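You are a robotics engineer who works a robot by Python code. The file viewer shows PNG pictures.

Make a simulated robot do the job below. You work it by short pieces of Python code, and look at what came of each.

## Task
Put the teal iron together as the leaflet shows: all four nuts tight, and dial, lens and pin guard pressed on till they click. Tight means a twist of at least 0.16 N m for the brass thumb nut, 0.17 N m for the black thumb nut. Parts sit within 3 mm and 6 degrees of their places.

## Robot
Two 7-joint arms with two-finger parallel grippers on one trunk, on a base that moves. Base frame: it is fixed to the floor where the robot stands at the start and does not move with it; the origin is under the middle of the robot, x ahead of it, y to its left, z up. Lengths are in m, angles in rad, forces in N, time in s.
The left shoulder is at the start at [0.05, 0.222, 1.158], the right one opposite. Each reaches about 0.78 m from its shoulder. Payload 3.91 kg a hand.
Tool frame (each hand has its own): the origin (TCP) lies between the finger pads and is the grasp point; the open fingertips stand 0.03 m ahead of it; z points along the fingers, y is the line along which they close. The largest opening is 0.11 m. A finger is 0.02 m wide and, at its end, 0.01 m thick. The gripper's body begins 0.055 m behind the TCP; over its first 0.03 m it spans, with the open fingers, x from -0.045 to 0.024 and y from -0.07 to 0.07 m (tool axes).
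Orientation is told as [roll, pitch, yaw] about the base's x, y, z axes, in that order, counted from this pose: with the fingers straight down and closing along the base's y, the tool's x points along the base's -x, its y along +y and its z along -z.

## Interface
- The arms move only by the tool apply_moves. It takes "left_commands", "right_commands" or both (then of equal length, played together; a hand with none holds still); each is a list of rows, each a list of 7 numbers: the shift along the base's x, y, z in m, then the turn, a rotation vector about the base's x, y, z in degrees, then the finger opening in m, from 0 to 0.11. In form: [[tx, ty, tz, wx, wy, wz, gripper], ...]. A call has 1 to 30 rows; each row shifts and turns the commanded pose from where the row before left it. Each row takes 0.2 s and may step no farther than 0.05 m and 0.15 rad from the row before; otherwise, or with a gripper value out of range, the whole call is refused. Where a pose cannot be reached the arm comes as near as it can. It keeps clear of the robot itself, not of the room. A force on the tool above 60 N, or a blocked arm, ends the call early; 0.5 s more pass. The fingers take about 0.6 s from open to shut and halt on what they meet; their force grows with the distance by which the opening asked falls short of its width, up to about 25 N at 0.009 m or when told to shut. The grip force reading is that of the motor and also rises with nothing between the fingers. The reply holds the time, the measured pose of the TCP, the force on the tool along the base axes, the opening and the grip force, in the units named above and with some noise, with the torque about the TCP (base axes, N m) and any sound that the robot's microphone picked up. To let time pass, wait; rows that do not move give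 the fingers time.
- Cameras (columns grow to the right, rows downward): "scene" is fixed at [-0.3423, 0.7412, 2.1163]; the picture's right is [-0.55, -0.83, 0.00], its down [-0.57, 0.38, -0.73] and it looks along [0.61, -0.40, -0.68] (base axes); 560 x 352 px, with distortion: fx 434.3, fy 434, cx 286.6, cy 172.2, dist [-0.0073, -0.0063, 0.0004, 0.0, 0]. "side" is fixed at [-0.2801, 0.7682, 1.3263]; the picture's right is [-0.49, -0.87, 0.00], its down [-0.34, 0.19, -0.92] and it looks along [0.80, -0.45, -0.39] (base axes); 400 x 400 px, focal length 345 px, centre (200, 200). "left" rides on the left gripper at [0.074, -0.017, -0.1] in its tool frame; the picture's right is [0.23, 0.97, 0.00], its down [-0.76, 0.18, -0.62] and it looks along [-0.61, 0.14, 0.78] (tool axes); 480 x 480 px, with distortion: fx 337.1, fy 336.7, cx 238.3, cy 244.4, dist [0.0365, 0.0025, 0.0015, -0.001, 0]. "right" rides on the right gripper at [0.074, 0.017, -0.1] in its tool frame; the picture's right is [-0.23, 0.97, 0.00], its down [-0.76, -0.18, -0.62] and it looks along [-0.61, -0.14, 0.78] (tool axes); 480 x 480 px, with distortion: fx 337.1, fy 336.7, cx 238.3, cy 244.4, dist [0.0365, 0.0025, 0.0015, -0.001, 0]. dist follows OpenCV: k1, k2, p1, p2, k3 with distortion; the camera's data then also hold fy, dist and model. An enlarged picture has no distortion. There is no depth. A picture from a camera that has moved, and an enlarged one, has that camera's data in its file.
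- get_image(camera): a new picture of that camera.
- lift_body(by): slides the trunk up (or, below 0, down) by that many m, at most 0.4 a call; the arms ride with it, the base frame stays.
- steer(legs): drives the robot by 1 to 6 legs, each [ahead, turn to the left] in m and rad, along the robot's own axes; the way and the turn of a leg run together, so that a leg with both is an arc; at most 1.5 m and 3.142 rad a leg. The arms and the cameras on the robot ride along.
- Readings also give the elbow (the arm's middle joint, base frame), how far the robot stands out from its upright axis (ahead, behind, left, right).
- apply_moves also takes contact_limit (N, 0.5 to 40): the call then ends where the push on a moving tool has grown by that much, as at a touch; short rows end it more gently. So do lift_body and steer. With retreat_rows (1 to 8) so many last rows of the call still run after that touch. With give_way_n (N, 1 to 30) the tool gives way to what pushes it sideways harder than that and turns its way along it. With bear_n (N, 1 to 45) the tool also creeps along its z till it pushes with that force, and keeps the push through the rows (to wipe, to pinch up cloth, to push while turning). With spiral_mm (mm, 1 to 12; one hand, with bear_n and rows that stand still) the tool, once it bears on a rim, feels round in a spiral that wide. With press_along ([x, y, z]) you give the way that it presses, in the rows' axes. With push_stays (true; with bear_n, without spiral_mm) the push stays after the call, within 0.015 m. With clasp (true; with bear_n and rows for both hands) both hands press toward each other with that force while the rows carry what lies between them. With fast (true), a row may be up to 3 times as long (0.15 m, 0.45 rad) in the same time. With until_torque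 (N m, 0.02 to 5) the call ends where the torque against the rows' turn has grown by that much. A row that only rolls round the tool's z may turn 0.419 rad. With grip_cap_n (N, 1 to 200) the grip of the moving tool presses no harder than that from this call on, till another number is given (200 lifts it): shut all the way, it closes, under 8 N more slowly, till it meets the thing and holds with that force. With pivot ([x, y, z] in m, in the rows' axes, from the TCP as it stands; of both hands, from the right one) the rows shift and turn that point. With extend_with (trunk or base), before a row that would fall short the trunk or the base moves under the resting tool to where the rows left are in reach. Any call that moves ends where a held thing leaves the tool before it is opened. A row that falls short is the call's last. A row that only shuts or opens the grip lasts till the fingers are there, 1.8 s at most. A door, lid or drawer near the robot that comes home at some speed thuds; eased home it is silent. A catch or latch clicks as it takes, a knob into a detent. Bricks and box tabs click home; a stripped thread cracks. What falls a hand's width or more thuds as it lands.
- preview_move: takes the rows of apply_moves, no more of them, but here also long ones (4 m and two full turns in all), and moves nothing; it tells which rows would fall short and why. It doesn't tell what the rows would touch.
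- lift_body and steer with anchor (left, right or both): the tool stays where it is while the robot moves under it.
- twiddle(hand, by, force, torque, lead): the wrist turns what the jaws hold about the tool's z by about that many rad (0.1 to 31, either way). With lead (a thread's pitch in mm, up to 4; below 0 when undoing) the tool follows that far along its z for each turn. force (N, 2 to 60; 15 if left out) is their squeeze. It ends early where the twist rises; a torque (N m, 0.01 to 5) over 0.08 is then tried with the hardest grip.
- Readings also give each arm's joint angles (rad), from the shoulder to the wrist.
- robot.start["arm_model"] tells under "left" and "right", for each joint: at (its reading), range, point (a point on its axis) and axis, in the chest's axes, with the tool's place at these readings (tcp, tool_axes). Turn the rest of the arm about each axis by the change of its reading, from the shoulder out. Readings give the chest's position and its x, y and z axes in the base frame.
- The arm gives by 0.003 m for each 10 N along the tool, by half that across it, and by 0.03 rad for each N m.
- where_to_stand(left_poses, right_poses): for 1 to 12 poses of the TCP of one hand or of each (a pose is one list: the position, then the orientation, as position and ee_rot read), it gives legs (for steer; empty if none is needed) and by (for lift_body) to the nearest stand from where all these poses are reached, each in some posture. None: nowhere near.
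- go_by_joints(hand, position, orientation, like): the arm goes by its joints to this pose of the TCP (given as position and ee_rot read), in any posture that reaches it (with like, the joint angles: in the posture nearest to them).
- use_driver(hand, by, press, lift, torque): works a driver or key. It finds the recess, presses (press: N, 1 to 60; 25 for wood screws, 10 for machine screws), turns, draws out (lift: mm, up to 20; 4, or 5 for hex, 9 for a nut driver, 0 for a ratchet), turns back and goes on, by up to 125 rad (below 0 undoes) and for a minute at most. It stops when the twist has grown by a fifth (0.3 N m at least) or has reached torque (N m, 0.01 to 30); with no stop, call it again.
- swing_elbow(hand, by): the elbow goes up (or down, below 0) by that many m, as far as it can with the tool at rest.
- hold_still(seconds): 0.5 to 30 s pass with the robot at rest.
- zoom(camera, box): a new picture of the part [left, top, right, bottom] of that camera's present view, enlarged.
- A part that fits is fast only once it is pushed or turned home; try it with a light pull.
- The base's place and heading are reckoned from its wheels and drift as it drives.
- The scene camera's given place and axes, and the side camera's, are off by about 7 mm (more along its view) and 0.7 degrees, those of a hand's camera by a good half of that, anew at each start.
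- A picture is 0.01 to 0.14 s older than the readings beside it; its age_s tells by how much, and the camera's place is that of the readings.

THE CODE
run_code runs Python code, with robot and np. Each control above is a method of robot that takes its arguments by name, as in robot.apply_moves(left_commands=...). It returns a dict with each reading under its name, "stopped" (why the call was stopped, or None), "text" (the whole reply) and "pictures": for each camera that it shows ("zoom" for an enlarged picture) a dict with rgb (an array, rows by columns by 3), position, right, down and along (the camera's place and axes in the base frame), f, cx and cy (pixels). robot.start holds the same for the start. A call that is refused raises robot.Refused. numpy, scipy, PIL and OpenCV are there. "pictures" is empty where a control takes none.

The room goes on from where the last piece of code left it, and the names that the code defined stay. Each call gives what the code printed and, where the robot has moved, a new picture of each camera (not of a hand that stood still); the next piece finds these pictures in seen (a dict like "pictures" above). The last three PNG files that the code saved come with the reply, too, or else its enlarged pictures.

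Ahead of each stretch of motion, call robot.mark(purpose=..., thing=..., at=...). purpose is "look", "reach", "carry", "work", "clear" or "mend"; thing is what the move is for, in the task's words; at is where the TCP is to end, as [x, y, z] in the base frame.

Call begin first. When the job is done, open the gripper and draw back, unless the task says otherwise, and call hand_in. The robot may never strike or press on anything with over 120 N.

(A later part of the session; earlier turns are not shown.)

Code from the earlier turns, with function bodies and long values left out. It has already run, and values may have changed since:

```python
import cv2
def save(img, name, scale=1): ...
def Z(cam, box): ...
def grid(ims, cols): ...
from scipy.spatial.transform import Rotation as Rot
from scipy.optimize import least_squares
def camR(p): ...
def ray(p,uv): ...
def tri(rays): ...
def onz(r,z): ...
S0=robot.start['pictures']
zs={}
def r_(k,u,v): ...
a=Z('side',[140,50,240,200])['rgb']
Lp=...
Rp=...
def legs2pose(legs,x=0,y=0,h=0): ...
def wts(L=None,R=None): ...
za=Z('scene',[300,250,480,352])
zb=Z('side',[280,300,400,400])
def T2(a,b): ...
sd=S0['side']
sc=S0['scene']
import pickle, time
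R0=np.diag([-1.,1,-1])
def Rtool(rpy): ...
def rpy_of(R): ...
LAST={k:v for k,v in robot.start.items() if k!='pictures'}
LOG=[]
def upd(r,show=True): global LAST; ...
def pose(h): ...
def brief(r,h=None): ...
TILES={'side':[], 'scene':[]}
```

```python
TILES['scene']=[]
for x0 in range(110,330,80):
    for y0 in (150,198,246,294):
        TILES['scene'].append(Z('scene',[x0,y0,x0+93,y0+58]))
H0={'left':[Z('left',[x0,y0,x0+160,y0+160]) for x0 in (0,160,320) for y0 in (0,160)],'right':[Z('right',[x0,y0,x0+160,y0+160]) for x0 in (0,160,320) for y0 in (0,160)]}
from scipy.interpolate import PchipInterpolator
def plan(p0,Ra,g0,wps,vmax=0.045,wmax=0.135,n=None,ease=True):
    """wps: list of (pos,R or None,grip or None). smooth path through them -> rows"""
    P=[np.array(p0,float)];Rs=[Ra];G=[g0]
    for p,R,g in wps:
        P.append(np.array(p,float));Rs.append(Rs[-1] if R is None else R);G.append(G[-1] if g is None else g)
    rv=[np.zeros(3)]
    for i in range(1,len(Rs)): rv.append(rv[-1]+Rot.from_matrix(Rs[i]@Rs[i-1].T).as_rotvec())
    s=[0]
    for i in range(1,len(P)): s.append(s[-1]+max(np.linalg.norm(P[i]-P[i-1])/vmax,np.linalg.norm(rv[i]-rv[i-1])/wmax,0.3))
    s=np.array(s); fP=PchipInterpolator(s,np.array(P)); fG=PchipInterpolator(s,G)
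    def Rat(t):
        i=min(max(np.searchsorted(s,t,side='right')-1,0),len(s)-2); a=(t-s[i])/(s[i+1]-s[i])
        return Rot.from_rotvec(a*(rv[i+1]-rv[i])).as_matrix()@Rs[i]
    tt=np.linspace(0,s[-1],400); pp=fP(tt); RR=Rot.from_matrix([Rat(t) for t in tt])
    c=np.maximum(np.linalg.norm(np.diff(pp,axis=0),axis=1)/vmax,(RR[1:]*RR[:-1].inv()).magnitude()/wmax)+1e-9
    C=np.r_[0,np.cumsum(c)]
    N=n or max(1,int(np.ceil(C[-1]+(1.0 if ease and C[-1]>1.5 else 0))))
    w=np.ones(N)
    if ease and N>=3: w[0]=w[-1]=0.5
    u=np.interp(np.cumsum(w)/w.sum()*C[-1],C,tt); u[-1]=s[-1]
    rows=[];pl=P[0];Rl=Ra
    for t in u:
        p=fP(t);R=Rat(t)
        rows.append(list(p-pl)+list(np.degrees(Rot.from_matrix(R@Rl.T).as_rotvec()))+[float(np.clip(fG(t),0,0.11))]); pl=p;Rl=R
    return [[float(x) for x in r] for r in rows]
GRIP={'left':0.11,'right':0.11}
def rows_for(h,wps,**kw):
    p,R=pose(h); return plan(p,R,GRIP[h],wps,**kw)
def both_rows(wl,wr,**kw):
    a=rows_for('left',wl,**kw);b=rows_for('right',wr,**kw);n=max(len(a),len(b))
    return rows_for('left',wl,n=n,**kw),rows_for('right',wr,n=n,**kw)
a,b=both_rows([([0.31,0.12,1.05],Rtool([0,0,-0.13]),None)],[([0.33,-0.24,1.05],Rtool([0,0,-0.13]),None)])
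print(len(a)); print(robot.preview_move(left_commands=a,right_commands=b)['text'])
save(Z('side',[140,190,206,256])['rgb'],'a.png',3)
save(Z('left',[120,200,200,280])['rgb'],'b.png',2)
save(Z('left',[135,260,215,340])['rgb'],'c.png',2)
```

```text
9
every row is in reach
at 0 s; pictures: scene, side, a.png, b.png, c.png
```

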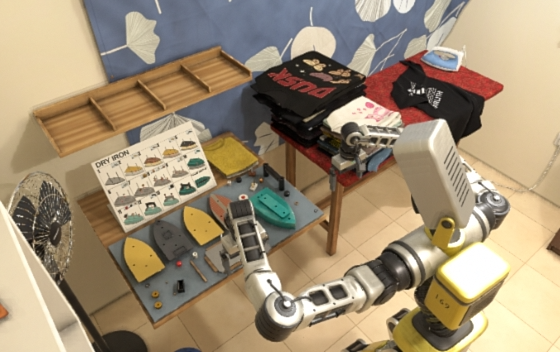

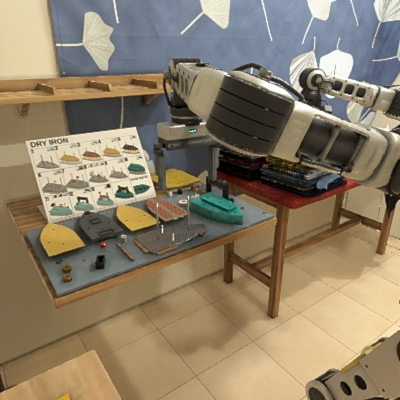

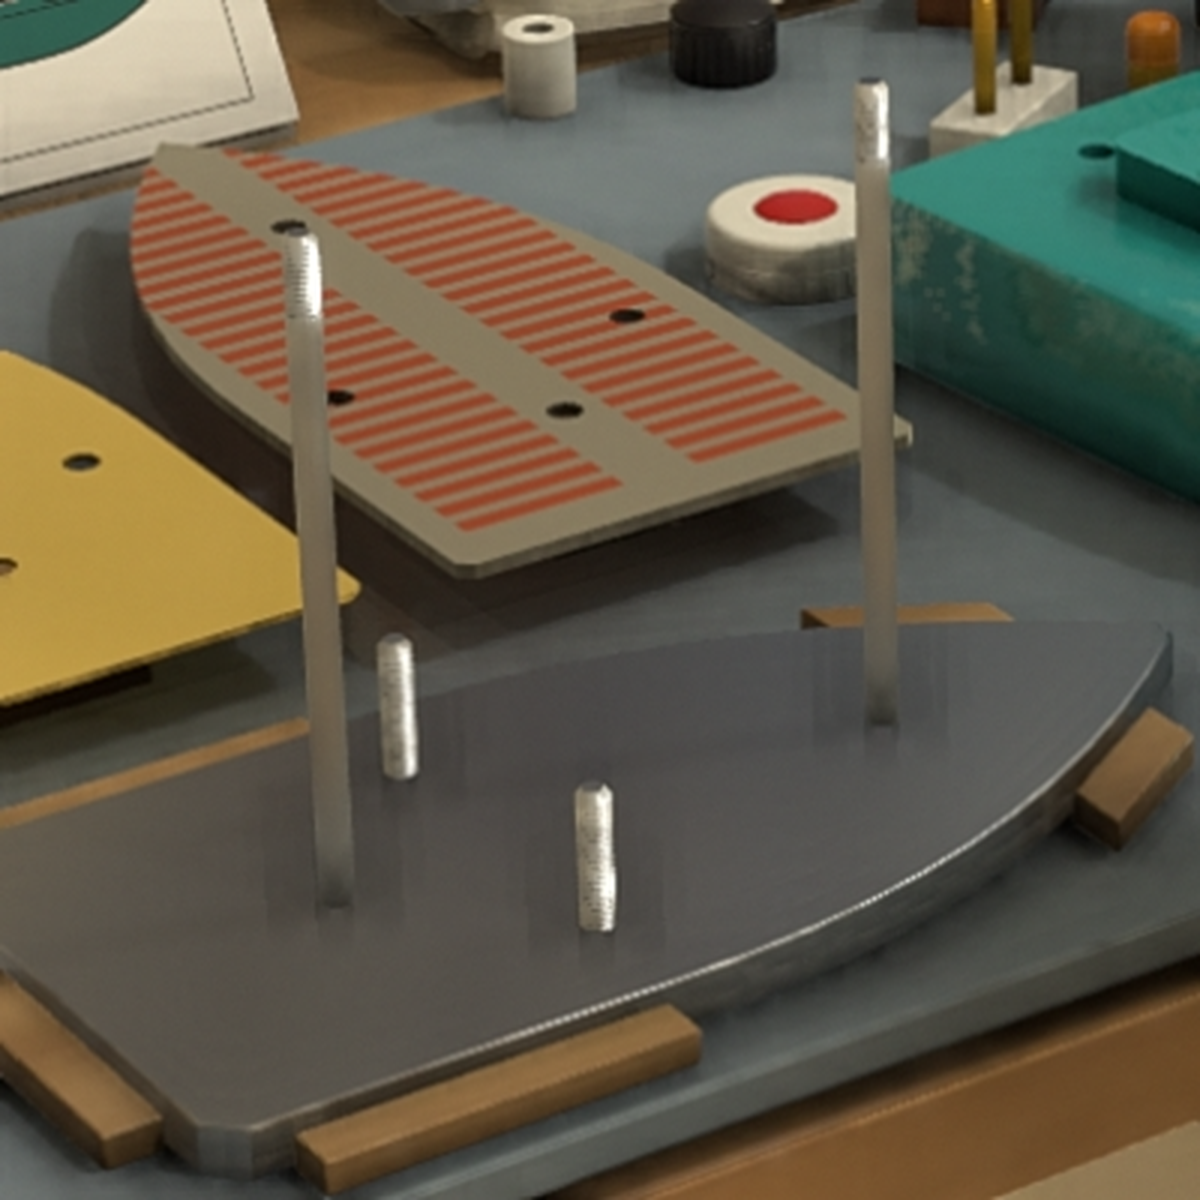

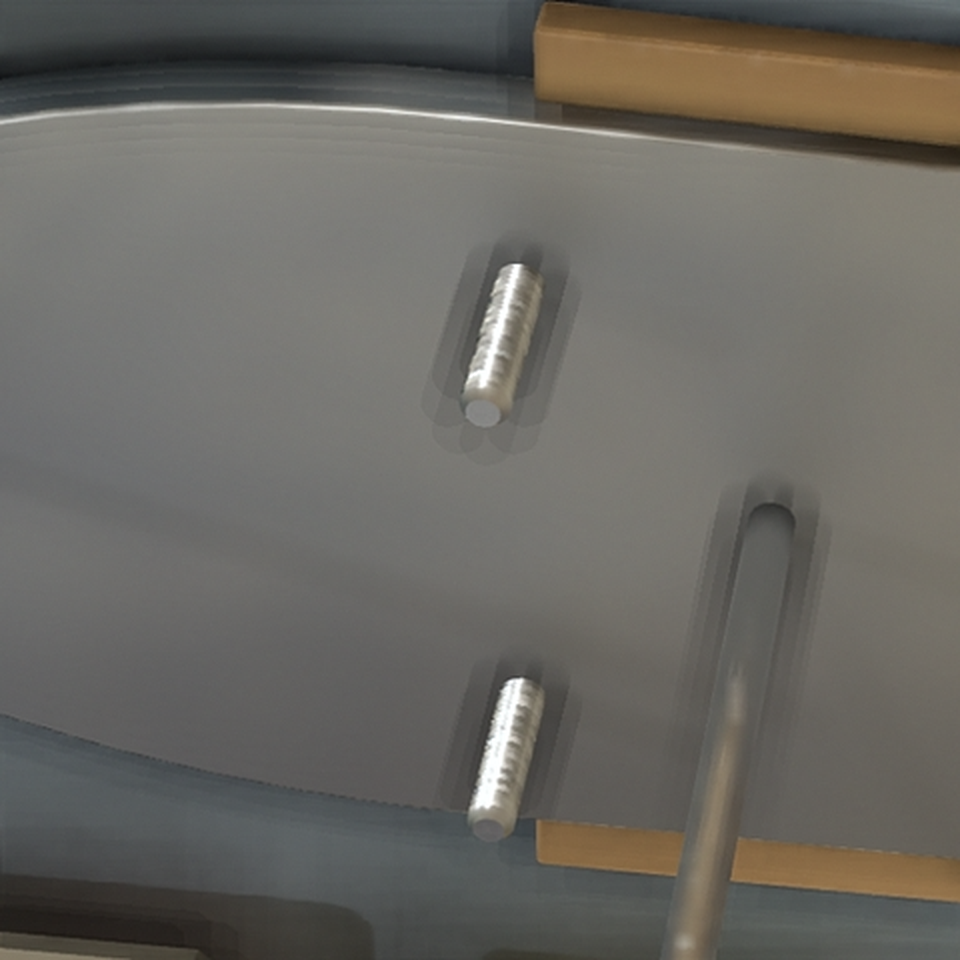

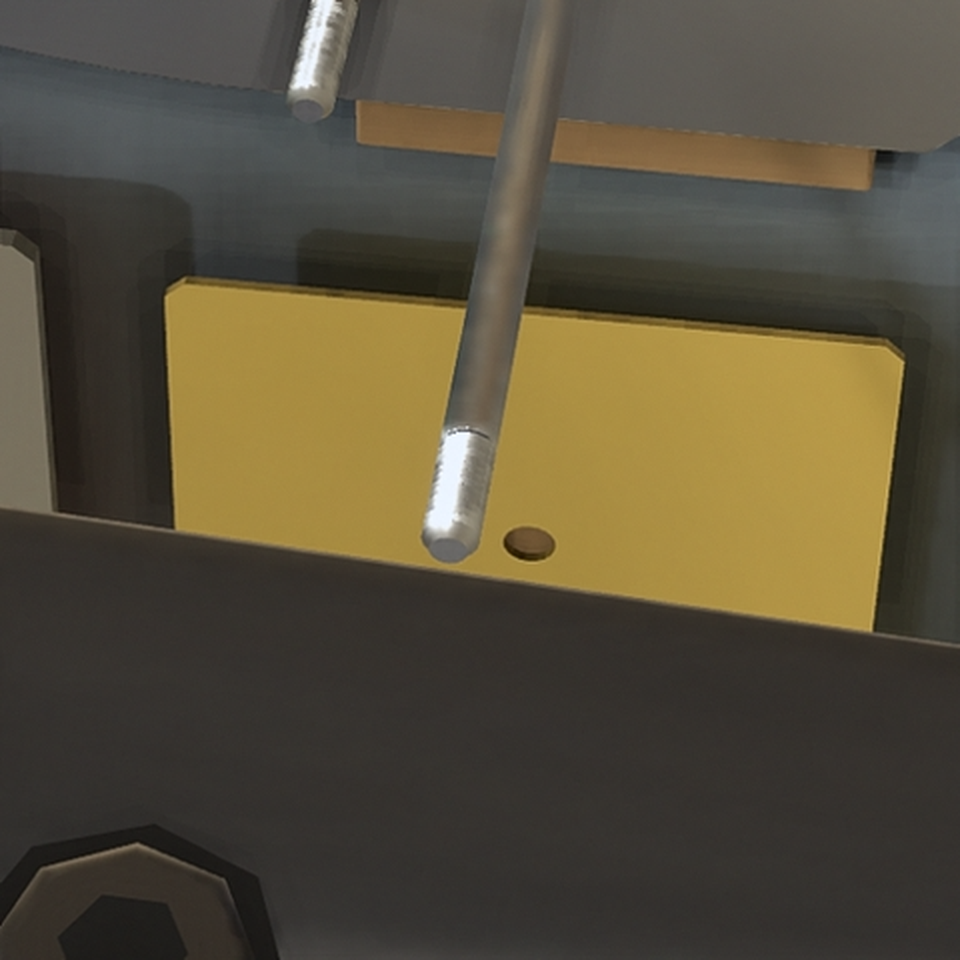

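```python
robot.mark(purpose='reach',thing='yellow sheet',at=[0.31,0.12,1.05])
r=upd(robot.apply_moves(left_commands=a,right_commands=b)); brief(r); print(r['text'])
print(r['pictures'].keys())
```

```text
t 2.3 stopped: None
  left [0.3128 0.1174 1.0497] [-0.002 -0.002 -0.13 ] F [0.2, -0.8, 0.6] T [-0.02, -0.02, 0.0] gap 0.11 gf 0.1 elbow [0.2314, 0.3773, 1.3348]
  right [ 0.332  -0.2409  1.0502] [-0.001  0.    -0.132] F [0.7, 0.2, -1.0] T [0.02, -0.02, -0.01] gap 0.11 gf 0.1 elbow [0.1908, -0.4873, 1.1778]
  | left joints allow a turn about the tool's z of: [4.363, -1.745]
  | right joints allow a turn about the tool's z of: [4.887, -1.047]
time_s: 2.3
left_position: [0.3128, 0.1174, 1.0497]
left_ee_rot: [-0.002, -0.002, -0.13]
left_force: [0.2, -0.8, 0.6]
left_torque: [-0.02, -0.02, 0.0]
left_finger_gap: 0.11
left_grasp_force: 0.1
left_joint angles: [-0.761, 2.534, 1.026, 2.227, 2.1, -1.194, 1.203]
left_elbow: [0.2314, 0.3773, 1.3348]
right_position: [0.332, -0.2409, 1.0502]
right_ee_rot: [-0.001, 0.0, -0.132]
right_force: [0.7, 0.2, -1.0]
right_torque: [0.02, -0.02, -0.01]
right_finger_gap: 0.11
right_grasp_force: 0.1
right_joint angles: [1.686, 1.141, -1.384, 2.231, -1.351, 1.77, -1.895]
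right_elbow: [0.1908, -0.4873, 1.1778]
left joints allow a turn about the tool's z of: [4.363, -1.745]
right joints allow a turn about the tool's z of: [4.887, -1.047]
trunk travel left (down, up): [-0.4, 0.082]
robot x, y, heading: [-0.001, -0.0021, -0.001]
stands out: [0.378, 0.293, 0.448, 0.547]
chest position: [-0.0002, 0.0003, 1.1576]
chest axes: [[1.0, 0.0001, -0.0001], [-0.0001, 1.0, 0.0], [0.0001, 0.0, 1.0]]
dict_keys([])
at 2 s; pictures: scene, right, left, side
```

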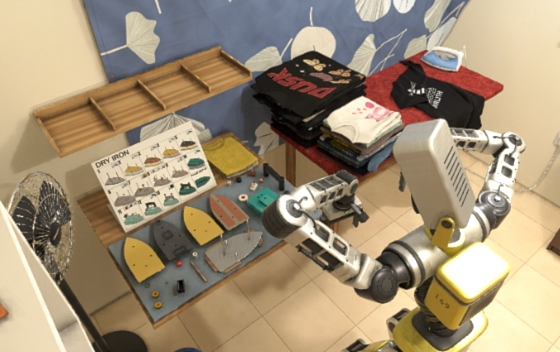

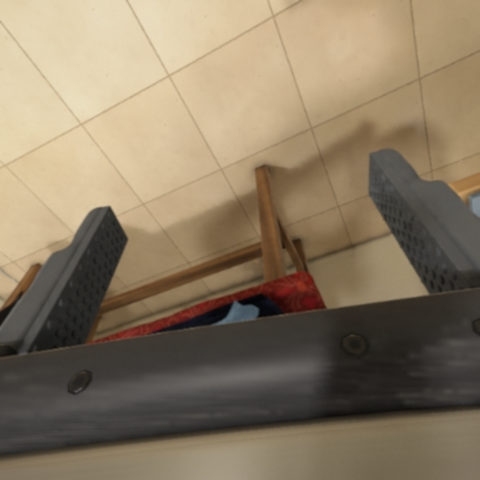

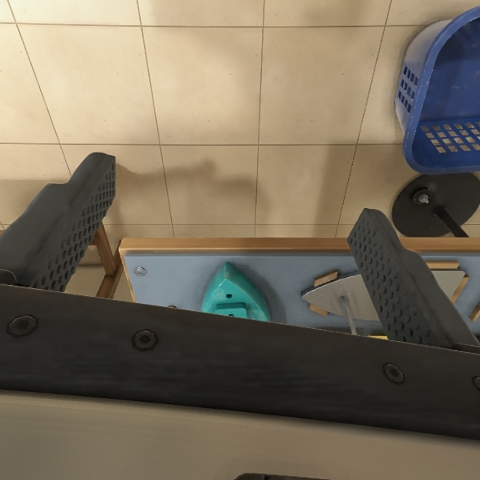

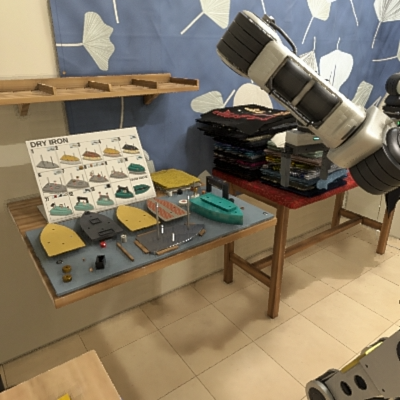

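```python
TILES['scene2']=[Z('scene',[x0,y0,x0+93,y0+58]) for x0 in (180,215) for y0 in (178,222)]
AM=robot.start['arm_model']
def fk(h,q,chest_p=None,chest_R=None,full=False):
    m=AM[h]; R=np.eye(3); t=np.zeros(3); pts=[]
    for i in range(7):
        ax=np.array(m['axis'][i]);ax=ax/np.linalg.norm(ax);pt=np.array(m['point'][i])
        pts.append(R@pt+t)
        Ri=Rot.from_rotvec(ax*(q[i]-m['at'][i])).as_matrix()
        t=R@(pt-Ri@pt)+t; R=R@Ri
    p=R@np.array(m['tcp'])+t; Rt=R@np.array(m['tool_axes']).T
    if chest_p is not None:
        p=chest_R@p+chest_p; Rt=chest_R@Rt; pts=[chest_R@x+chest_p for x in pts]
    return (p,Rt,pts) if full else (p,Rt)
def fk_r(h,r): return fk(h,r[h+'_joint angles'],np.array(r['chest position']),np.array(r['chest axes']).T)
for h in ('left','right'):
    for rr,pp in ((robot.start,S0[h]),(LAST,seen[h])):
        p,R=fk_r(h,rr); Rc=camR(pp)
        print(h,'fk',p,rpy_of(R),'read',rr[h+'_position'],rr[h+'_ee_rot'],'cam in fk tool',R.T@(pp['position']-p),'along',R.T@Rc[:,2],'right',R.T@Rc[:,0])
for i in range(4):
    r=upd(robot.hold_still(seconds=0.5)); g=robot.get_image(camera='left')['pictures']['left']
    print(r['left_position'],r['left_ee_rot'],fk_r('left',r)[0],g['position'],g['along'],r['left_joint angles'],r['chest position'])
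```

```text
left fk [0.3402 0.4384 1.0955] [ 0.0003 -0.0005  0.0007] read [0.3398, 0.4393, 1.0968] [0.001, 0.0, 0.003] cam in fk tool [ 0.0729 -0.0171 -0.1009] along [-0.6075  0.1419  0.7815] right [ 0.227   0.9739 -0.0004]
left fk [0.313  0.1179 1.0485] [-0.0026  0.0005 -0.1299] read [0.3128, 0.1174, 1.0497] [-0.002, -0.002, -0.13] cam in fk tool [ 0.0727 -0.0176 -0.1013] along [-0.6059  0.1423  0.7827] right [ 0.2283  0.9736 -0.0003]
right fk [ 0.4643 -0.0295  1.0642] [ 0.0013 -0.0011  0.0002] read [0.4638, -0.03, 1.0656] [0.0, -0.002, 0.001] cam in fk tool [ 0.0745  0.0153 -0.1013] along [-0.6061 -0.1416  0.7827] right [-0.2276  0.9738 -0.0001]
right fk [ 0.3313 -0.2399  1.0487] [-0.0005  0.0001 -0.13  ] read [0.332, -0.2409, 1.0502] [-0.001, 0.0, -0.132] cam in fk tool [ 0.0753  0.0167 -0.1007] along [-0.6083 -0.1435  0.7807] right [-0.228   0.9737  0.0014]
[0.3131, 0.1175, 1.05] [-0.006, 0.001, -0.132] [0.3135 0.1177 1.0493] [0.2389 0.1108 1.1509] [ 0.6198  0.0569 -0.7827] [-0.759, 2.531, 1.026, 2.227, 2.1, -1.192, 1.201] [-0.0003, 0.0002, 1.1576]
[0.3132, 0.1176, 1.0501] [-0.006, -0.001, -0.132] [0.3135 0.1179 1.049 ] [0.239  0.1109 1.151 ] [ 0.62    0.0569 -0.7825] [-0.759, 2.531, 1.025, 2.227, 2.1, -1.192, 1.199] [-0.0003, 0.0002, 1.1576]
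[0.3132, 0.1176, 1.0501] [-0.006, -0.001, -0.132] [0.3135 0.1179 1.049 ] [0.239  0.1109 1.151 ] [ 0.62    0.057  -0.7826] [-0.759, 2.531, 1.025, 2.227, 2.1, -1.192, 1.199] [-0.0003, 0.0002, 1.1576]
[0.3132, 0.1176, 1.0501] [-0.006, -0.001, -0.132] [0.3135 0.1179 1.049 ] [0.239  0.1109 1.151 ] [ 0.6199  0.057  -0.7826] [-0.759, 2.531, 1.025, 2.227, 2.1, -1.192, 1.199] [-0.0003, 0.0002, 1.1576]
at 4 s; pictures: scene, side, 095_zoom.png, 096_zoom.png, 097_zoom.png
```

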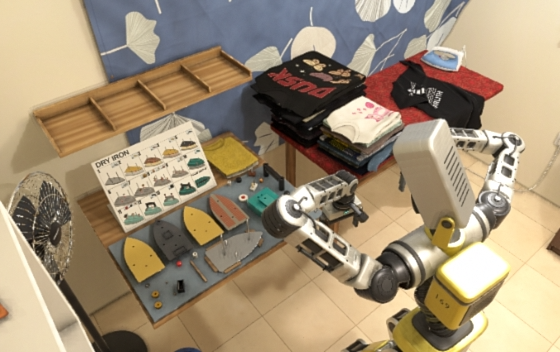

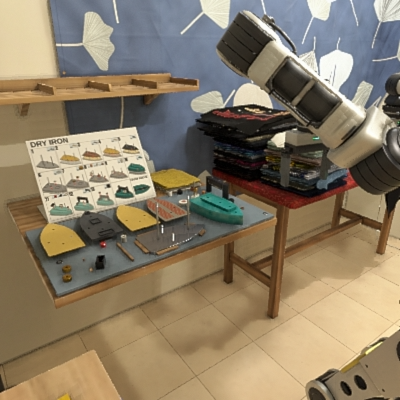

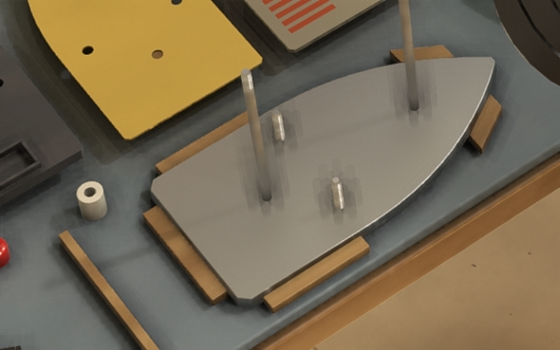

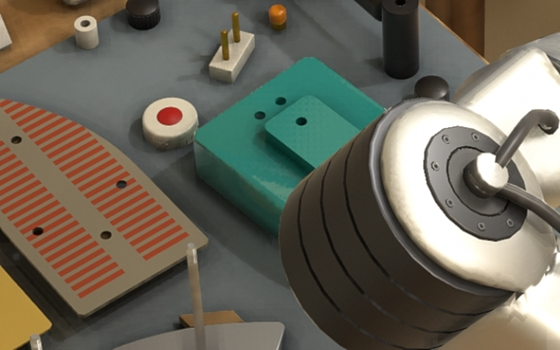

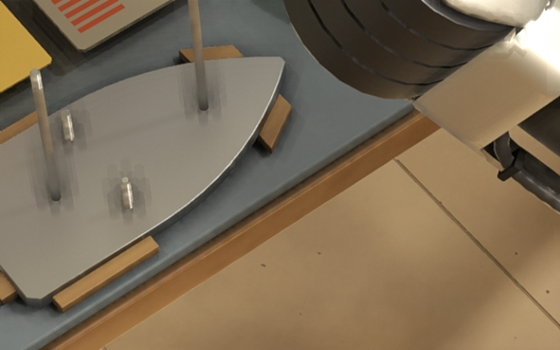

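```python
H1={'left':[Z('left',[x0,y0,x0+160,y0+160]) for x0 in (80,200,320) for y0 in (180,)]}
legs=[[0.0,0.97],[0.412,-0.75]]
print(legs2pose(legs))
robot.mark(purpose='reach',thing='yellow sheet',at=[0.613,0.41,1.05])
r=upd(robot.steer(legs=legs)); brief(r); print(r['robot x, y, heading'], r['chest position'], r['chest axes'])
```

```text
[0.3333 0.2256 0.22  ]
t 9.5 stopped: None
  left [0.6098 0.4325 1.0502] [-0.005 -0.002  0.116] F [0.1, 0.1, -0.3] T [-0.01, 0.0, 0.0] gap 0.11 gf 0.1 elbow [0.4692, 0.6671, 1.3364]
  right [0.7139 0.0901 1.0498] [-0.002  0.     0.114] F [-0.3, -1.0, 0.5] T [0.02, -0.01, 0.0] gap 0.11 gf 0.1 elbow [0.6377, -0.1816, 1.1776]
[0.3362, 0.2398, 0.247] [0.334, 0.2414, 1.1586] [[0.9695, 0.2451, 0.0004], [-0.2451, 0.9695, -0.0003], [-0.0005, 0.0002, 1.0]]
at 9 s; pictures: scene, right, left, side, 107_zoom.png, 108_zoom.png, 109_zoom.png
```

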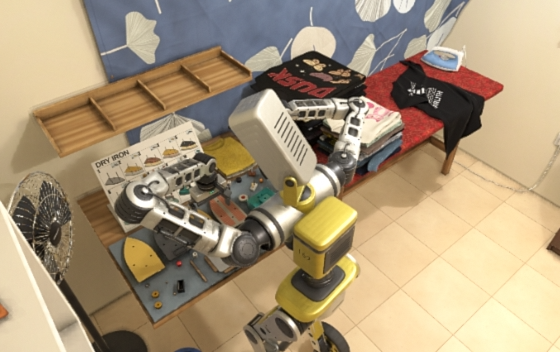

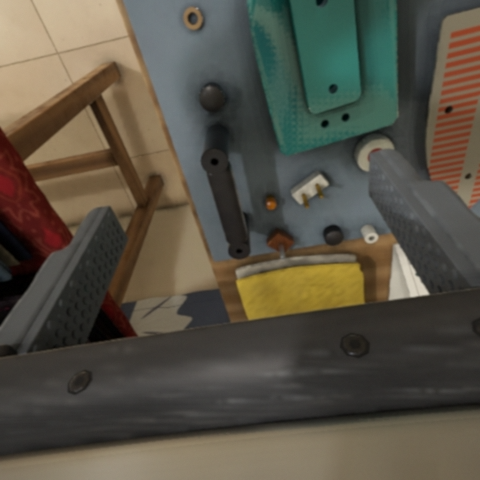

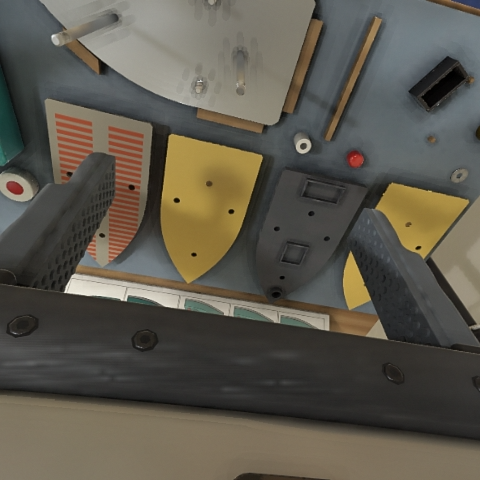

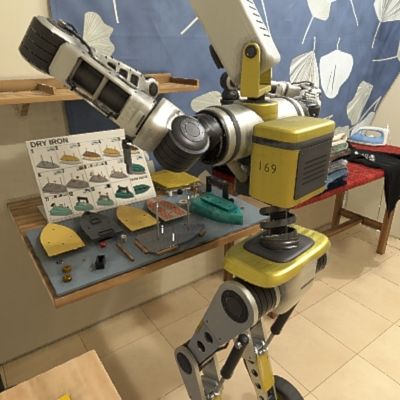

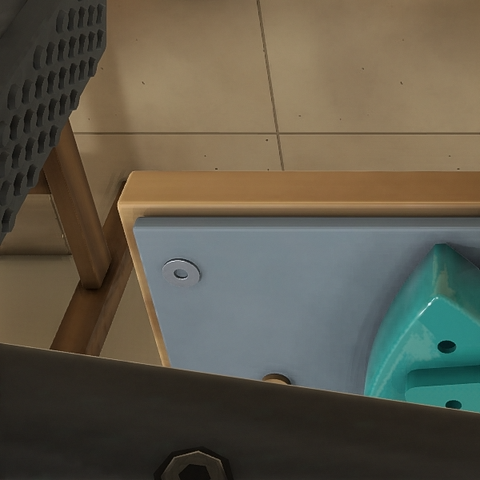

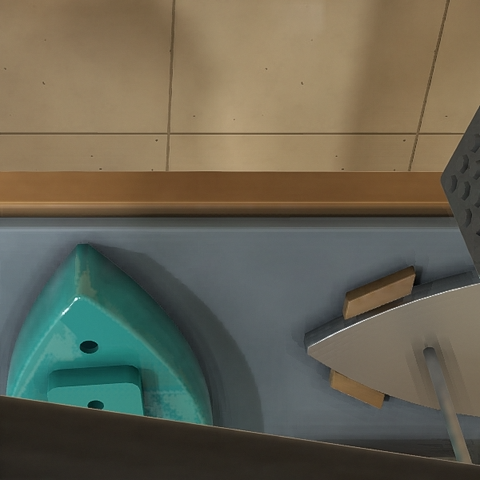

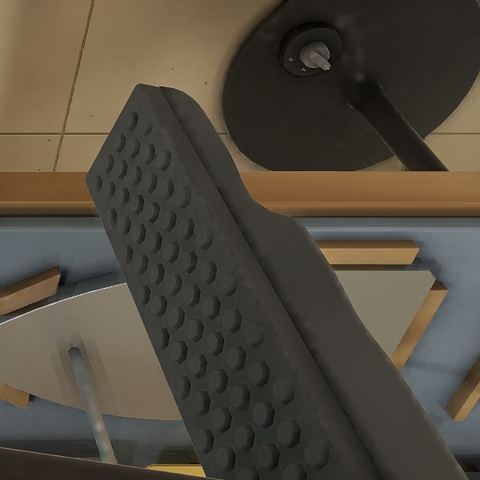

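```python
VIEWS={}
CAL={c:np.zeros(6) for c in ('left','right','side','scene')}   # camera-frame corrections: rotvec, shift
DRIFT=np.zeros(3)
class View:
    def __init__(s,name,cam,tiles,pre=False):
        s.name=name;s.cam=cam;s.tiles=list(tiles);s.pre=pre;s.d=np.zeros(6)
        s.p0=np.array(tiles[0]['position'],float);s.R0=camR(tiles[0]);s.read=dict(LAST);VIEWS[name]=s
def vpose(v,cal=None,d=None,drift=None):
    cal=CAL[v.cam] if cal is None else cal; d=v.d if d is None else d; drift=DRIFT if drift is None else drift
    R=v.R0@Rot.from_rotvec(cal[:3]).as_matrix(); p=v.p0+v.R0@cal[3:]
    R=Rot.from_rotvec(d[:3]).as_matrix()@R; p=p+d[3:]
    if v.pre:
        D=Rot.from_rotvec([0,0,drift[2]]).as_matrix(); c=np.array([0.65,0.35,0]); p=D@(p-c)+c+[drift[0],drift[1],0]; R=D@R
    return p,R
def nproj(v,X):
    p,R=vpose(v); Y=(np.asarray(X,float)-p)@R; return Y[...,:2]/Y[...,2:3]
def vray(v,n):
    p,R=vpose(v); d=R@np.array([n[0],n[1],1.]); return p,d/np.linalg.norm(d)
def sample_n(v,n):
    out=np.zeros(n.shape[:-1]+(3,),np.float32); best=np.full(n.shape[:-1],-1.0)
    for t in v.tiles:
        u=(n[...,0]*t['f']+t['cx']-0.5).astype(np.float32); w=(n[...,1]*t['f']+t['cy']-0.5).astype(np.float32)
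        H,W=t['rgb'].shape[:2]; m=np.minimum(np.minimum(u+1,W-u),np.minimum(w+1,H-w))
        sc=np.where(m>0,t['f']*10+m,-1); k=sc>best
        if k.any():
            im=cv2.remap(np.asarray(t['rgb']).astype(np.float32),u,w,cv2.INTER_CUBIC,borderMode=cv2.BORDER_REPLICATE); out[k]=im[k]; best[k]=sc[k]
    return np.clip(out,0,255)
def rectify(v,c,half,res,yaw=0.0):
    """top-down picture on the plane z=c[2]: up = +x (turned by yaw), left = +y"""
    hx,hy=(half,half) if np.isscalar(half) else half
    a=np.arange(-hx,hx,res)+res/2; b=np.arange(-hy,hy,res)+res/2; A,B=np.meshgrid(a,b,indexing='ij')
    ex=np.array([np.cos(yaw),np.sin(yaw),0]);ey=np.array([-np.sin(yaw),np.cos(yaw),0])
    X=np.asarray(c,float)-A[...,None]*ex-B[...,None]*ey
    return sample_n(v,nproj(v,X))
def grab(name,cam,box=None,step=76):
    if cam in ('left','right'):
        box=box or [0,0,480,340]; w=h=80
    elif cam=='side': w=h=66; step=62
    else: w,h=93,58
    def rng(a,b,w,st):
        if b-a<=w: return [a]
        return np.linspace(a,b-w,int(np.ceil((b-a-w)/st))+1).round().astype(int).tolist()
    ts=[Z(cam,[int(x),int(y),int(x+w),int(y+h)]) for x in rng(box[0],box[2],w,min(step,w-4)) for y in rng(box[1],box[3],h,min(step,h-4))]
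    return View(name,cam,ts)
def overview(v,nbox=None,W=1400):
    if nbox is None:
        c=np.array([[(-t['cx'])/t['f'],(-t['cy'])/t['f'],(t['rgb'].shape[1]-t['cx'])/t['f'],(t['rgb'].shape[0]-t['cy'])/t['f']] for t in v.tiles]); nbox=[c[:,0].min(),c[:,1].min(),c[:,2].max(),c[:,3].max()]
    s=W/(nbox[2]-nbox[0]); H=int((nbox[3]-nbox[1])*s); k=2
    U,V=np.meshgrid((np.arange(W*k)+.5)/s/k+nbox[0],(np.arange(H*k)+.5)/s/k+nbox[1])
    v.ov=(nbox[0],nbox[1],s)
    return cv2.resize(sample_n(v,np.stack([U,V],-1)),(W,H),interpolation=cv2.INTER_AREA)
def ovn(v,u,w): return np.array([v.ov[0]+u/v.ov[2],v.ov[1]+w/v.ov[2]])
t0=time.time()
vL=grab('L2','left'); vR=grab('R2','right',[140,0,480,290]); print(time.time()-t0,len(vL.tiles))
View('side0','side',TILES['side']); View('scene0','scene',TILES['scene']); View('scene1','scene',TILES['scene2'])
View('L0','left',H0['left'],pre=True); View('R0','right',H0['right'],pre=True); View('L1','left',H1['left'],pre=True)
save(overview(vL),'a.png'); save(overview(vR,W=1200),'b.png'); print(vL.ov,vR.ov)
```

```text
39.86089849472046 35
(np.float64(-0.696708041014571), np.float64(-0.7173134474807438), np.float64(996.2407302902361)) (np.float64(-0.29102779701256304), np.float64(-0.7173134474807438), np.float64(1200.5950496963028))
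at 9 s; pictures: a.png, b.png
```

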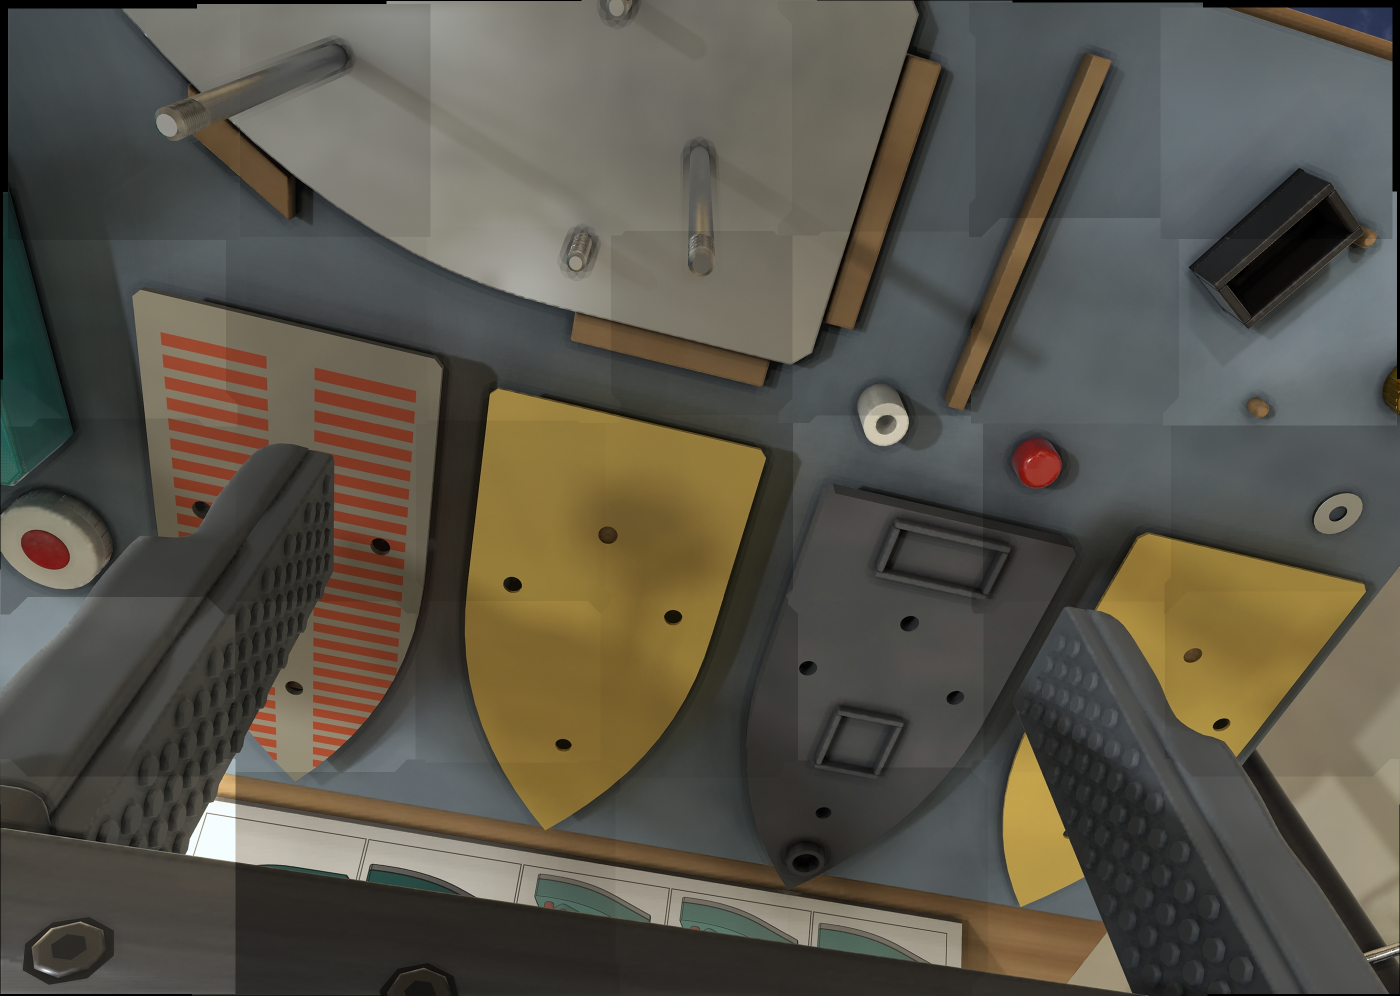

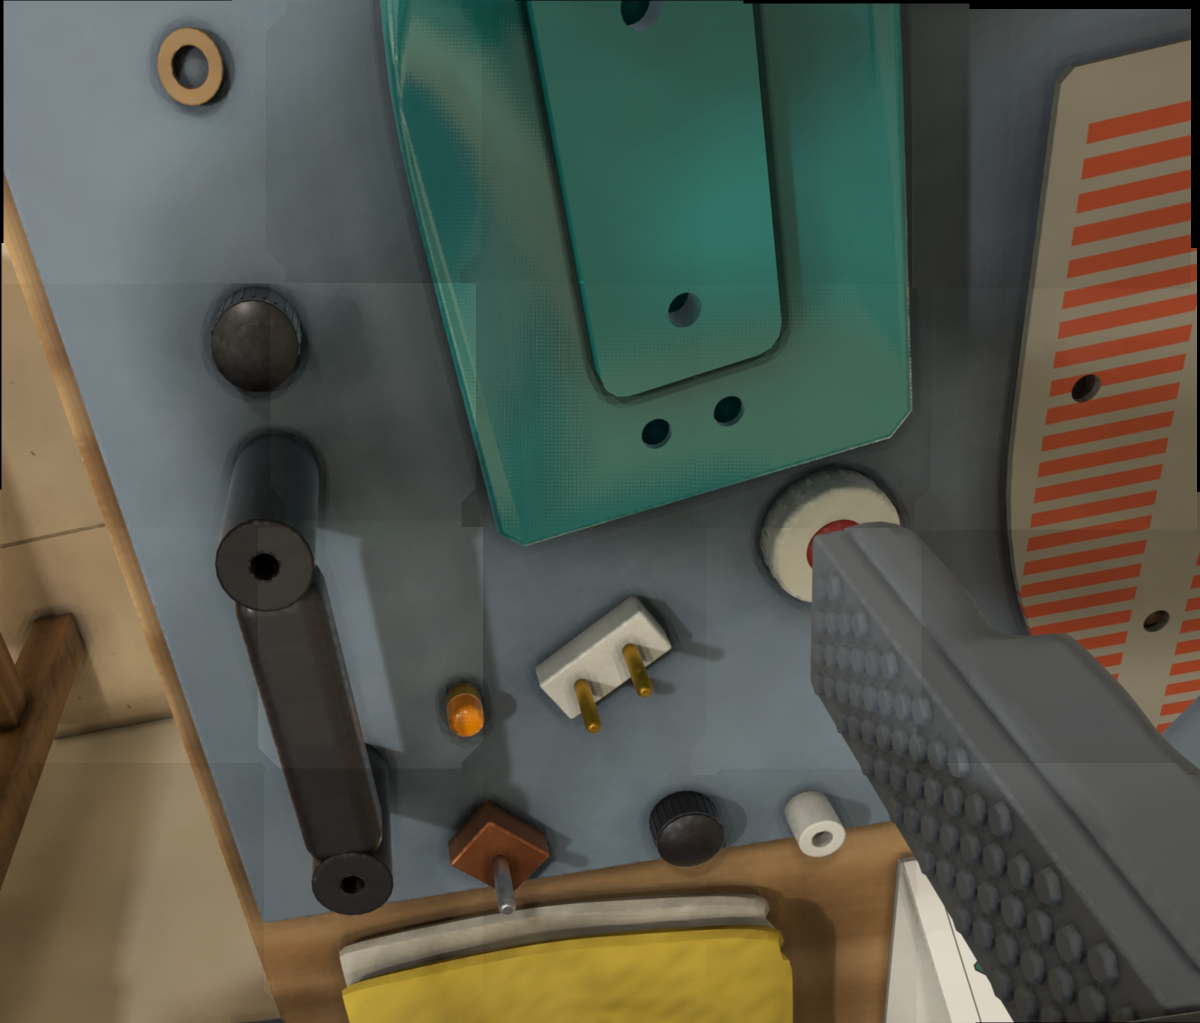

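```python
OBS={}   # (view,point)->normalised xy
PT={}; RAD={}
def zn(k,u,v):
    s={'sideA':3,'sideB':3,'sideC':3,'scA':2.5,'scB':2.5,'L':3}[k]; p=zs[k]
    return np.array([(u/s-p['cx'])/p['f'],(v/s-p['cy'])/p['f']])
vm={'sideA':'side0','sideB':'side0','sideC':'side0','scA':'scene0','scB':'scene0','L':'L0'}
man={'y1r':[('sideA',415,477),('scA',307,357),('L',1102,982)],'y1f':[('sideA',309,322),('scA',155,133)],
'y1L':[('sideA',259,466),('scA',164,348),('L',1156,1032)],'y1R':[('sideA',506,396),('scA',361,238),('L',1008,1020)],
'w1':[('sideA',376,676),('scA',322,589),('L',1216,848)],'n1':[('sideA',453,733),('scA',412,684),('L',1253,769)],'n2':[('sideA',456,835),('scA',443,810)],
'sp1':[('sideA',1076,396),('scA',874,218),('L',738,839)],
'pr':[('sideA',846,315),('scA',651,120),('L',805,984)],'pL':[('sideA',697,305),('scA',512,111)],'pR':[('sideA',914,245),('scA',696,9)],'pf':[('sideA',716,181)],
'y2r':[('sideB',325,557),('L',502,934)],'y2L':[('sideB',182,548)],'y2R':[('sideB',375,495)],'y2f':[('sideB',175,436)],
'hL':[('sideB',530,456)],'hR':[('sideB',704,407),('scB',73,774)],'hf':[('sideB',500,354),('scB',31,597)],'hr':[('sideB',666,464),('L',201,902)],
'SR':[('sideB',508,358),('L',473,934)],'SF':[('sideB',850,266)],'Sn':[('sideB',683,690),('L',423,631)],'Sf':[('sideB',564,600),('L',424,778)],
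'w2':[('sideC',984,581),('scB',1180,709)],'hn':[('sideC',554,263),('scB',774,329)],'hfar':[('scB',591,169)],
'cm':[('sideC',491,463),('scB',708,657)],'cl':[('sideC',662,568),('scB',866,799)],'cr':[('sideC',360,408),('scB',583,561)],'cf':[('sideC',596,508),('scB',805,731)],
'cp1':[('sideC',276,418),('scB',503,550)],'cp2':[('scB',543,522)],
'dial':[('sideC',95,451),('scB',329,551)],'sp2':[('sideB',651,234),('scB',165,371)],'ring':[('sideC',734,519),('scB',948,619)]}
for n,l in man.items():
    for k,u,v in l: OBS[(vm[k],n)]=zn(k,u,v)
for n,uv in {'SF':(167,125),'SR':(701,263),'Sf':(576,263),'Sn':(616,5),'y2r':(608,535),'y2L':(673,617),'y2R':(512,584),'y2f':(563,744),'hL':(380,546),'hf':(294,688),'hR':(201,509),'pr':(909,623),'pL':(955,697),'pR':(808,668),'pf':(823,812),'y1r':(1192,655),'y1L':(1221,724),'w1':(1338,513),'sp1':(886,424),'dial':(45,549)}.items(): OBS[('L2',n)]=ovn(vL,*uv)
for n,uv in {'cr':(684,309),'cp1':(729,410),'cp2':(656,432),'cm':(640,10),'hn':(264,566),'hfar':(352,884),'sp2':(822,837),'hR':(1086,388),'hf':(1156,621),'ring':(190,66)}.items(): OBS[('R2',n)]=ovn(vR,*uv)
for n in man:
    PT[n]=tri([vray(VIEWS[v],o) for (v,m),o in OBS.items() if m==n])[0]
SIG={'left':1.5e-4,'right':2e-4,'side':1.5e-4,'scene':1.5e-4}
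WOBS={}
def BA(sig_scale=1,show=True,vp=0.0005,vr=0.0012):
    global DRIFT
    cnt={}
    for (v,n) in OBS: cnt[n]=cnt.get(n,0)+1
    names=[n for n in PT if cnt.get(n,0)>=2]; obs=[(v,n,o) for (v,n),o in OBS.items() if n in names]
    hv=[v for v in VIEWS if VIEWS[v].cam in ('left','right') and any(a==v for a,_,_ in obs)]
    cams=list(CAL); ni={n:i for i,n in enumerate(names)}
    byv={}
    for v,n,o in obs: byv.setdefault(v,[]).append((ni[n],o,WOBS.get((v,n),1.0)))
    byv={v:(np.array([a[0] for a in l]),np.array([a[1] for a in l]),np.array([a[2] for a in l])) for v,l in byv.items()}
    x0=np.concatenate([CAL[c] for c in cams]+[DRIFT]+[VIEWS[v].d for v in hv]+[PT[n] for n in names]); o1=27; o2=o1+6*len(hv)
    def res(x,raw=False):
        P=x[o2:].reshape(-1,3); out=[]; rw={}
        for v,(ii,oo,ww) in byv.items():
            V=VIEWS[v]; ci=cams.index(V.cam)
            d=x[o1+6*hv.index(v):o1+6*hv.index(v)+6] if v in hv else np.zeros(6)
            p,R=vpose(V,x[6*ci:6*ci+6],d,x[24:27]); Y=(P[ii]-p)@R; e=Y[:,:2]/Y[:,2:]-oo
            rw[v]=[(names[i],round(float(np.linalg.norm(k)*y*1000),2)) for i,k,y in zip(ii,e,Y[:,2])]
            e=e*ww[:,None]/np.hypot(SIG[V.cam]*sig_scale,0.00005/Y[:,2:]); m=np.linalg.norm(e,axis=1,keepdims=True)
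            out.append((e/(1+(m/3)**2)**0.25).ravel())
        if raw: return rw
        for ci,c in enumerate(cams):
            s=(0.005,0.003) if c in ('left','right') else (0.01,0.007)
            out.append(x[6*ci:6*ci+3]/s[0]); out.append(x[6*ci+3:6*ci+6]/s[1])
        out.append(x[24:27]/0.02)
        D=x[o1:o2].reshape(-1,6); out.append((D[:,:3]/vr).ravel()); out.append((D[:,3:]/vp).ravel())
        return np.concatenate(out)
    s=least_squares(res,x0,x_scale=0.001,method='lm'); x=s.x
    for ci,c in enumerate(cams): CAL[c]=x[6*ci:6*ci+6].copy()
    DRIFT=x[24:27].copy()
    for i,v in enumerate(hv): VIEWS[v].d=x[o1+6*i:o1+6*i+6].copy()
    for n,i in ni.items(): PT[n]=x[o2+3*i:o2+3*i+3].copy()
    C=np.linalg.pinv(s.jac.T@s.jac); sd=np.sqrt(np.diag(C))
    if show:
        print('cost',s.cost,'n',len(s.fun)-len(x))
        for ci,c in enumerate(cams): print(c,CAL[c]*1000,'sd',np.round(sd[6*ci:6*ci+6]*1000,1))
        print('drift',DRIFT)
        rw=res(x,True)
        for v in rw:
            e=np.array([a[1] for a in rw[v]]); print(v,'d',np.round(VIEWS[v].d*1000,1),'n',len(e),'med mm',np.median(e),'worst',sorted(rw[v],key=lambda a:-a[1])[:3])
    return {n:sd[o2+3*i:o2+3*i+3] for n,i in ni.items()}
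sd=BA(sig_scale=4)
for n in PT: print(n,PT[n],np.round(sd[n]*1000,1) if n in sd else '')
```

```text
cost 105.4227925958446 n 94
left [-2.3657  1.4224  3.2038 -1.2686 -1.3841 -4.1677] sd [2.9 3.4 3.3 2.2 2.2 2.2]
right [-1.2294  0.1639 -3.8606  0.7016 -0.1423  2.8922] sd [4.2 4.2 3.6 2.4 2.4 2.3]
side [ 3.4755 -0.4457 -0.9607 -5.8953  1.3016  4.0633] sd [3.2 3.1 3.7 3.6 3.9 3.9]
scene [-0.457  -9.357  -5.3862 -6.3685  0.155  -3.8015] sd [3.3 3.3 3.6 5.5 5.6 5.5]
drift [0.0017 0.0122 0.0102]
side0 d [0. 0. 0. 0. 0. 0.] n 34 med mm 0.155 worst [('Sf', 0.79), ('hL', 0.44), ('hR', 0.4)]
scene0 d [0. 0. 0. 0. 0. 0.] n 25 med mm 0.26 worst [('hR', 64.55), ('n1', 0.85), ('cm', 0.56)]
L0 d [-1.   0.4  0.1  0.   0.  -0. ] n 12 med mm 0.245 worst [('Sn', 0.43), ('y1r', 0.37), ('y1L', 0.33)]
L2 d [ 1.3 -0.3 -0.1 -0.1 -0.1  0.1] n 20 med mm 0.045 worst [('y1r', 0.17), ('Sn', 0.13), ('hR', 0.1)]
R2 d [-0.1 -0.1  0.2  0.   0.  -0.1] n 10 med mm 0.015 worst [('hR', 0.08), ('hn', 0.05), ('cr', 0.02)]
y1r [0.6968 0.6844 0.8065] [2.8 2.8 3.1]
y1f [0.807  0.6958 0.8058] [4.1 3.  3.6]
y1L [0.724  0.7206 0.8061] [2.9 2.9 3.1]
y1R [0.7299 0.6546 0.807 ] [3.  2.8 3.1]
w1 [0.6263 0.7081 0.7905] [2.7 2.9 3.1]
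n1 [0.576  0.6971 0.7994] [2.7 2.8 3.1]
n2 [0.5302 0.7043 0.8004] [3.4 2.9 3.6]
sp1 [0.648  0.5158 0.8088] [2.6 2.5 2.9]
pr [0.7188 0.5608 0.8137] [2.8 2.6 2.9]
pL [0.7462 0.597  0.8135] [2.9 2.7 3. ]
pR [0.7531 0.5313 0.8138] [2.8 2.6 3. ]
pf [0.8282 0.5721 0.8132] [3.1 2.7 3.1]
y2r [0.725  0.4352 0.8073] [2.7 2.5 2.9]
y2L [0.7522 0.4711 0.8075] [2.8 2.5 3. ]
y2R [0.7593 0.4053 0.8071] [2.8 2.5 3.1]
y2f [0.834  0.4463 0.8072] [3.2 2.6 3.2]
hL [0.7584 0.353  0.8093] [2.9 2.5 3.1]
hR [0.765  0.2871 0.8098] [2.8 2.5 3. ]
hf [0.841  0.3284 0.809 ] [3.1 2.5 3.1]
hr [0.7318 0.3167 0.8089] [3.7 2.5 3.4]
SR [0.5924 0.425  0.9219] [2.3 2.3 2.6]
SF [0.6038 0.3156 0.9225] [2.4 2.3 2.7]
Sn [0.5621 0.3905 0.8265] [2.4 2.3 2.8]
Sf [0.6284 0.3975 0.8254] [2.5 2.4 2.8]
w2 [0.5884 0.0104 0.7937] [3.5 3.5 3.9]
hn [0.7716 0.0609 0.8557] [2.9 2.7 3.3]
hfar [0.8821 0.072  0.8548] [4.3 2.8 4.6]
cm [0.6638 0.1568 0.839 ] [2.5 2.5 2.9]
cl [0.5885 0.1414 0.8285] [3.3 3.  3.5]
cr [0.7245 0.1697 0.8391] [2.6 2.5 3. ]
cf [0.617  0.1473 0.8391] [3.4 3.  3.4]
cp1 [0.754  0.1855 0.828 ] [2.7 2.5 3. ]
cp2 [0.7577 0.1667 0.8282] [2.8 2.5 3.4]
dial [0.8075 0.2279 0.8046] [3.2 2.7 3.4]
sp2 [0.9159 0.2362 0.8095] [3.4 2.7 3.2]
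ring [0.6665 0.0553 0.7955] [2.6 2.7 3.3]
at 9 s; pictures: none, as the robot has not moved
```

```python
from scipy import ndimage as ndi
def fit_circle(v,X,r,search=0.0015,dr=0.0,res=5e-5,arc=None,blur=None):
    half=r+dr+search+0.002
    im=rectify(v,X,half,res); N=im.shape[0]
    p,_=vpose(v); px=np.linalg.norm(p-X)/v.tiles[0]['f']
    g=ndi.gaussian_filter(np.log(im+12),(max(1,(blur or 0.7*px)/res),)*2+(0,))
    gy,gx=np.gradient(g,axis=(0,1))
    th=np.linspace(0,2*np.pi,72,endpoint=False) if arc is None else np.linspace(arc[0],arc[1],60)
    cs,sn=np.cos(th),np.sin(th)
    def score(ca,cb,rr):
        a=(np.atleast_1d(ca)[:,None]+rr*cs).astype(np.float32); b=(np.atleast_1d(cb)[:,None]+rr*sn).astype(np.float32)
        G=cv2.remap(gy.astype(np.float32),b,a,cv2.INTER_LINEAR)*cs[:,None]+cv2.remap(gx.astype(np.float32),b,a,cv2.INTER_LINEAR)*sn[:,None]
        return np.sqrt(np.linalg.norm(G,axis=-1)).mean(1)
    c0=N/2-0.5; s=search/res; A,B=np.meshgrid(np.arange(-s,s+1,1.5)+c0,np.arange(-s,s+1,1.5)+c0); A=A.ravel();B=B.ravel()
    best=(-1,)
    for rr in (np.arange(r-dr,r+dr+1e-9,1e-4) if dr else [r]):
        sc=np.concatenate([score(A[i:i+20000],B[i:i+20000],rr/res) for i in range(0,len(A),20000)]); k=sc.argmax()
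        if sc[k]>best[0]: best=(sc[k],A[k],B[k],rr)
    _,a,b,rr=best
    A,B=np.meshgrid(np.arange(-2,2.1,0.25)+a,np.arange(-2,2.1,0.25)+b);A=A.ravel();B=B.ravel(); best=(-1,)
    for r2 in (rr+np.arange(-1e-4,1.1e-4,2.5e-5) if dr else [r]):
        sc=score(A,B,r2/res);k=sc.argmax()
        if sc[k]>best[0]: best=(sc[k],A[k],B[k],r2)
    sc,a,b,rr=best
    Xm=np.array(X,float)-[(a-c0)*res,(b-c0)*res,0]
    vis=np.ascontiguousarray(np.clip(im*min(2.5,200/max(np.percentile(im,98),1)),0,255).astype(np.uint8)); k=150/N; vis=cv2.resize(vis,(150,150),interpolation=cv2.INTER_AREA)
    for t in np.linspace(0,2*np.pi,16,endpoint=False): cv2.circle(vis,(int(round(((b+.5+rr/res*np.sin(t))*k-.5)*16)),int(round(((a+.5+rr/res*np.cos(t))*k-.5)*16))),12,(255,0,255),-1,cv2.LINE_AA,4)
    return Xm,rr,sc,vis
def label(im,t):
    im=np.ascontiguousarray(im); cv2.putText(im,t,(2,12),cv2.FONT_HERSHEY_SIMPLEX,0.42,(0,255,0),1,cv2.LINE_AA); return im
def refine(pairs,search=0.0012,dr=0.0,fn='a.png',from_obs=True,cols=9):
    ims=[]
    for v,n in pairs:
        V=VIEWS[v]; X=onz(vray(V,OBS[(v,n)]),PT[n][2]) if from_obs and (v,n) in OBS else PT[n]
        Xm,rr,sc,vis=fit_circle(V,X,RAD[n],search,dr); OBS[(v,n)]=nproj(V,Xm); ims.append(label(vis,f'{v} {n} {rr*2000:.2f}'))
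    save(grid(ims,cols),fn)
for n in PT: RAD[n]=0.0034
for n in ('SR','SF','Sn','Sf'): RAD[n]=0.002
RAD.update(w1=0.009,w2=0.009,n1=0.003,n2=0.003,dial=0.007,ring=0.008)
del OBS[('scene0','hR')]
refine([k for k in OBS if k[0] in('L2','R2') and k[1] not in ('ring',)],dr=0.0007)
```

```text
at 9 s; pictures: a.png
```

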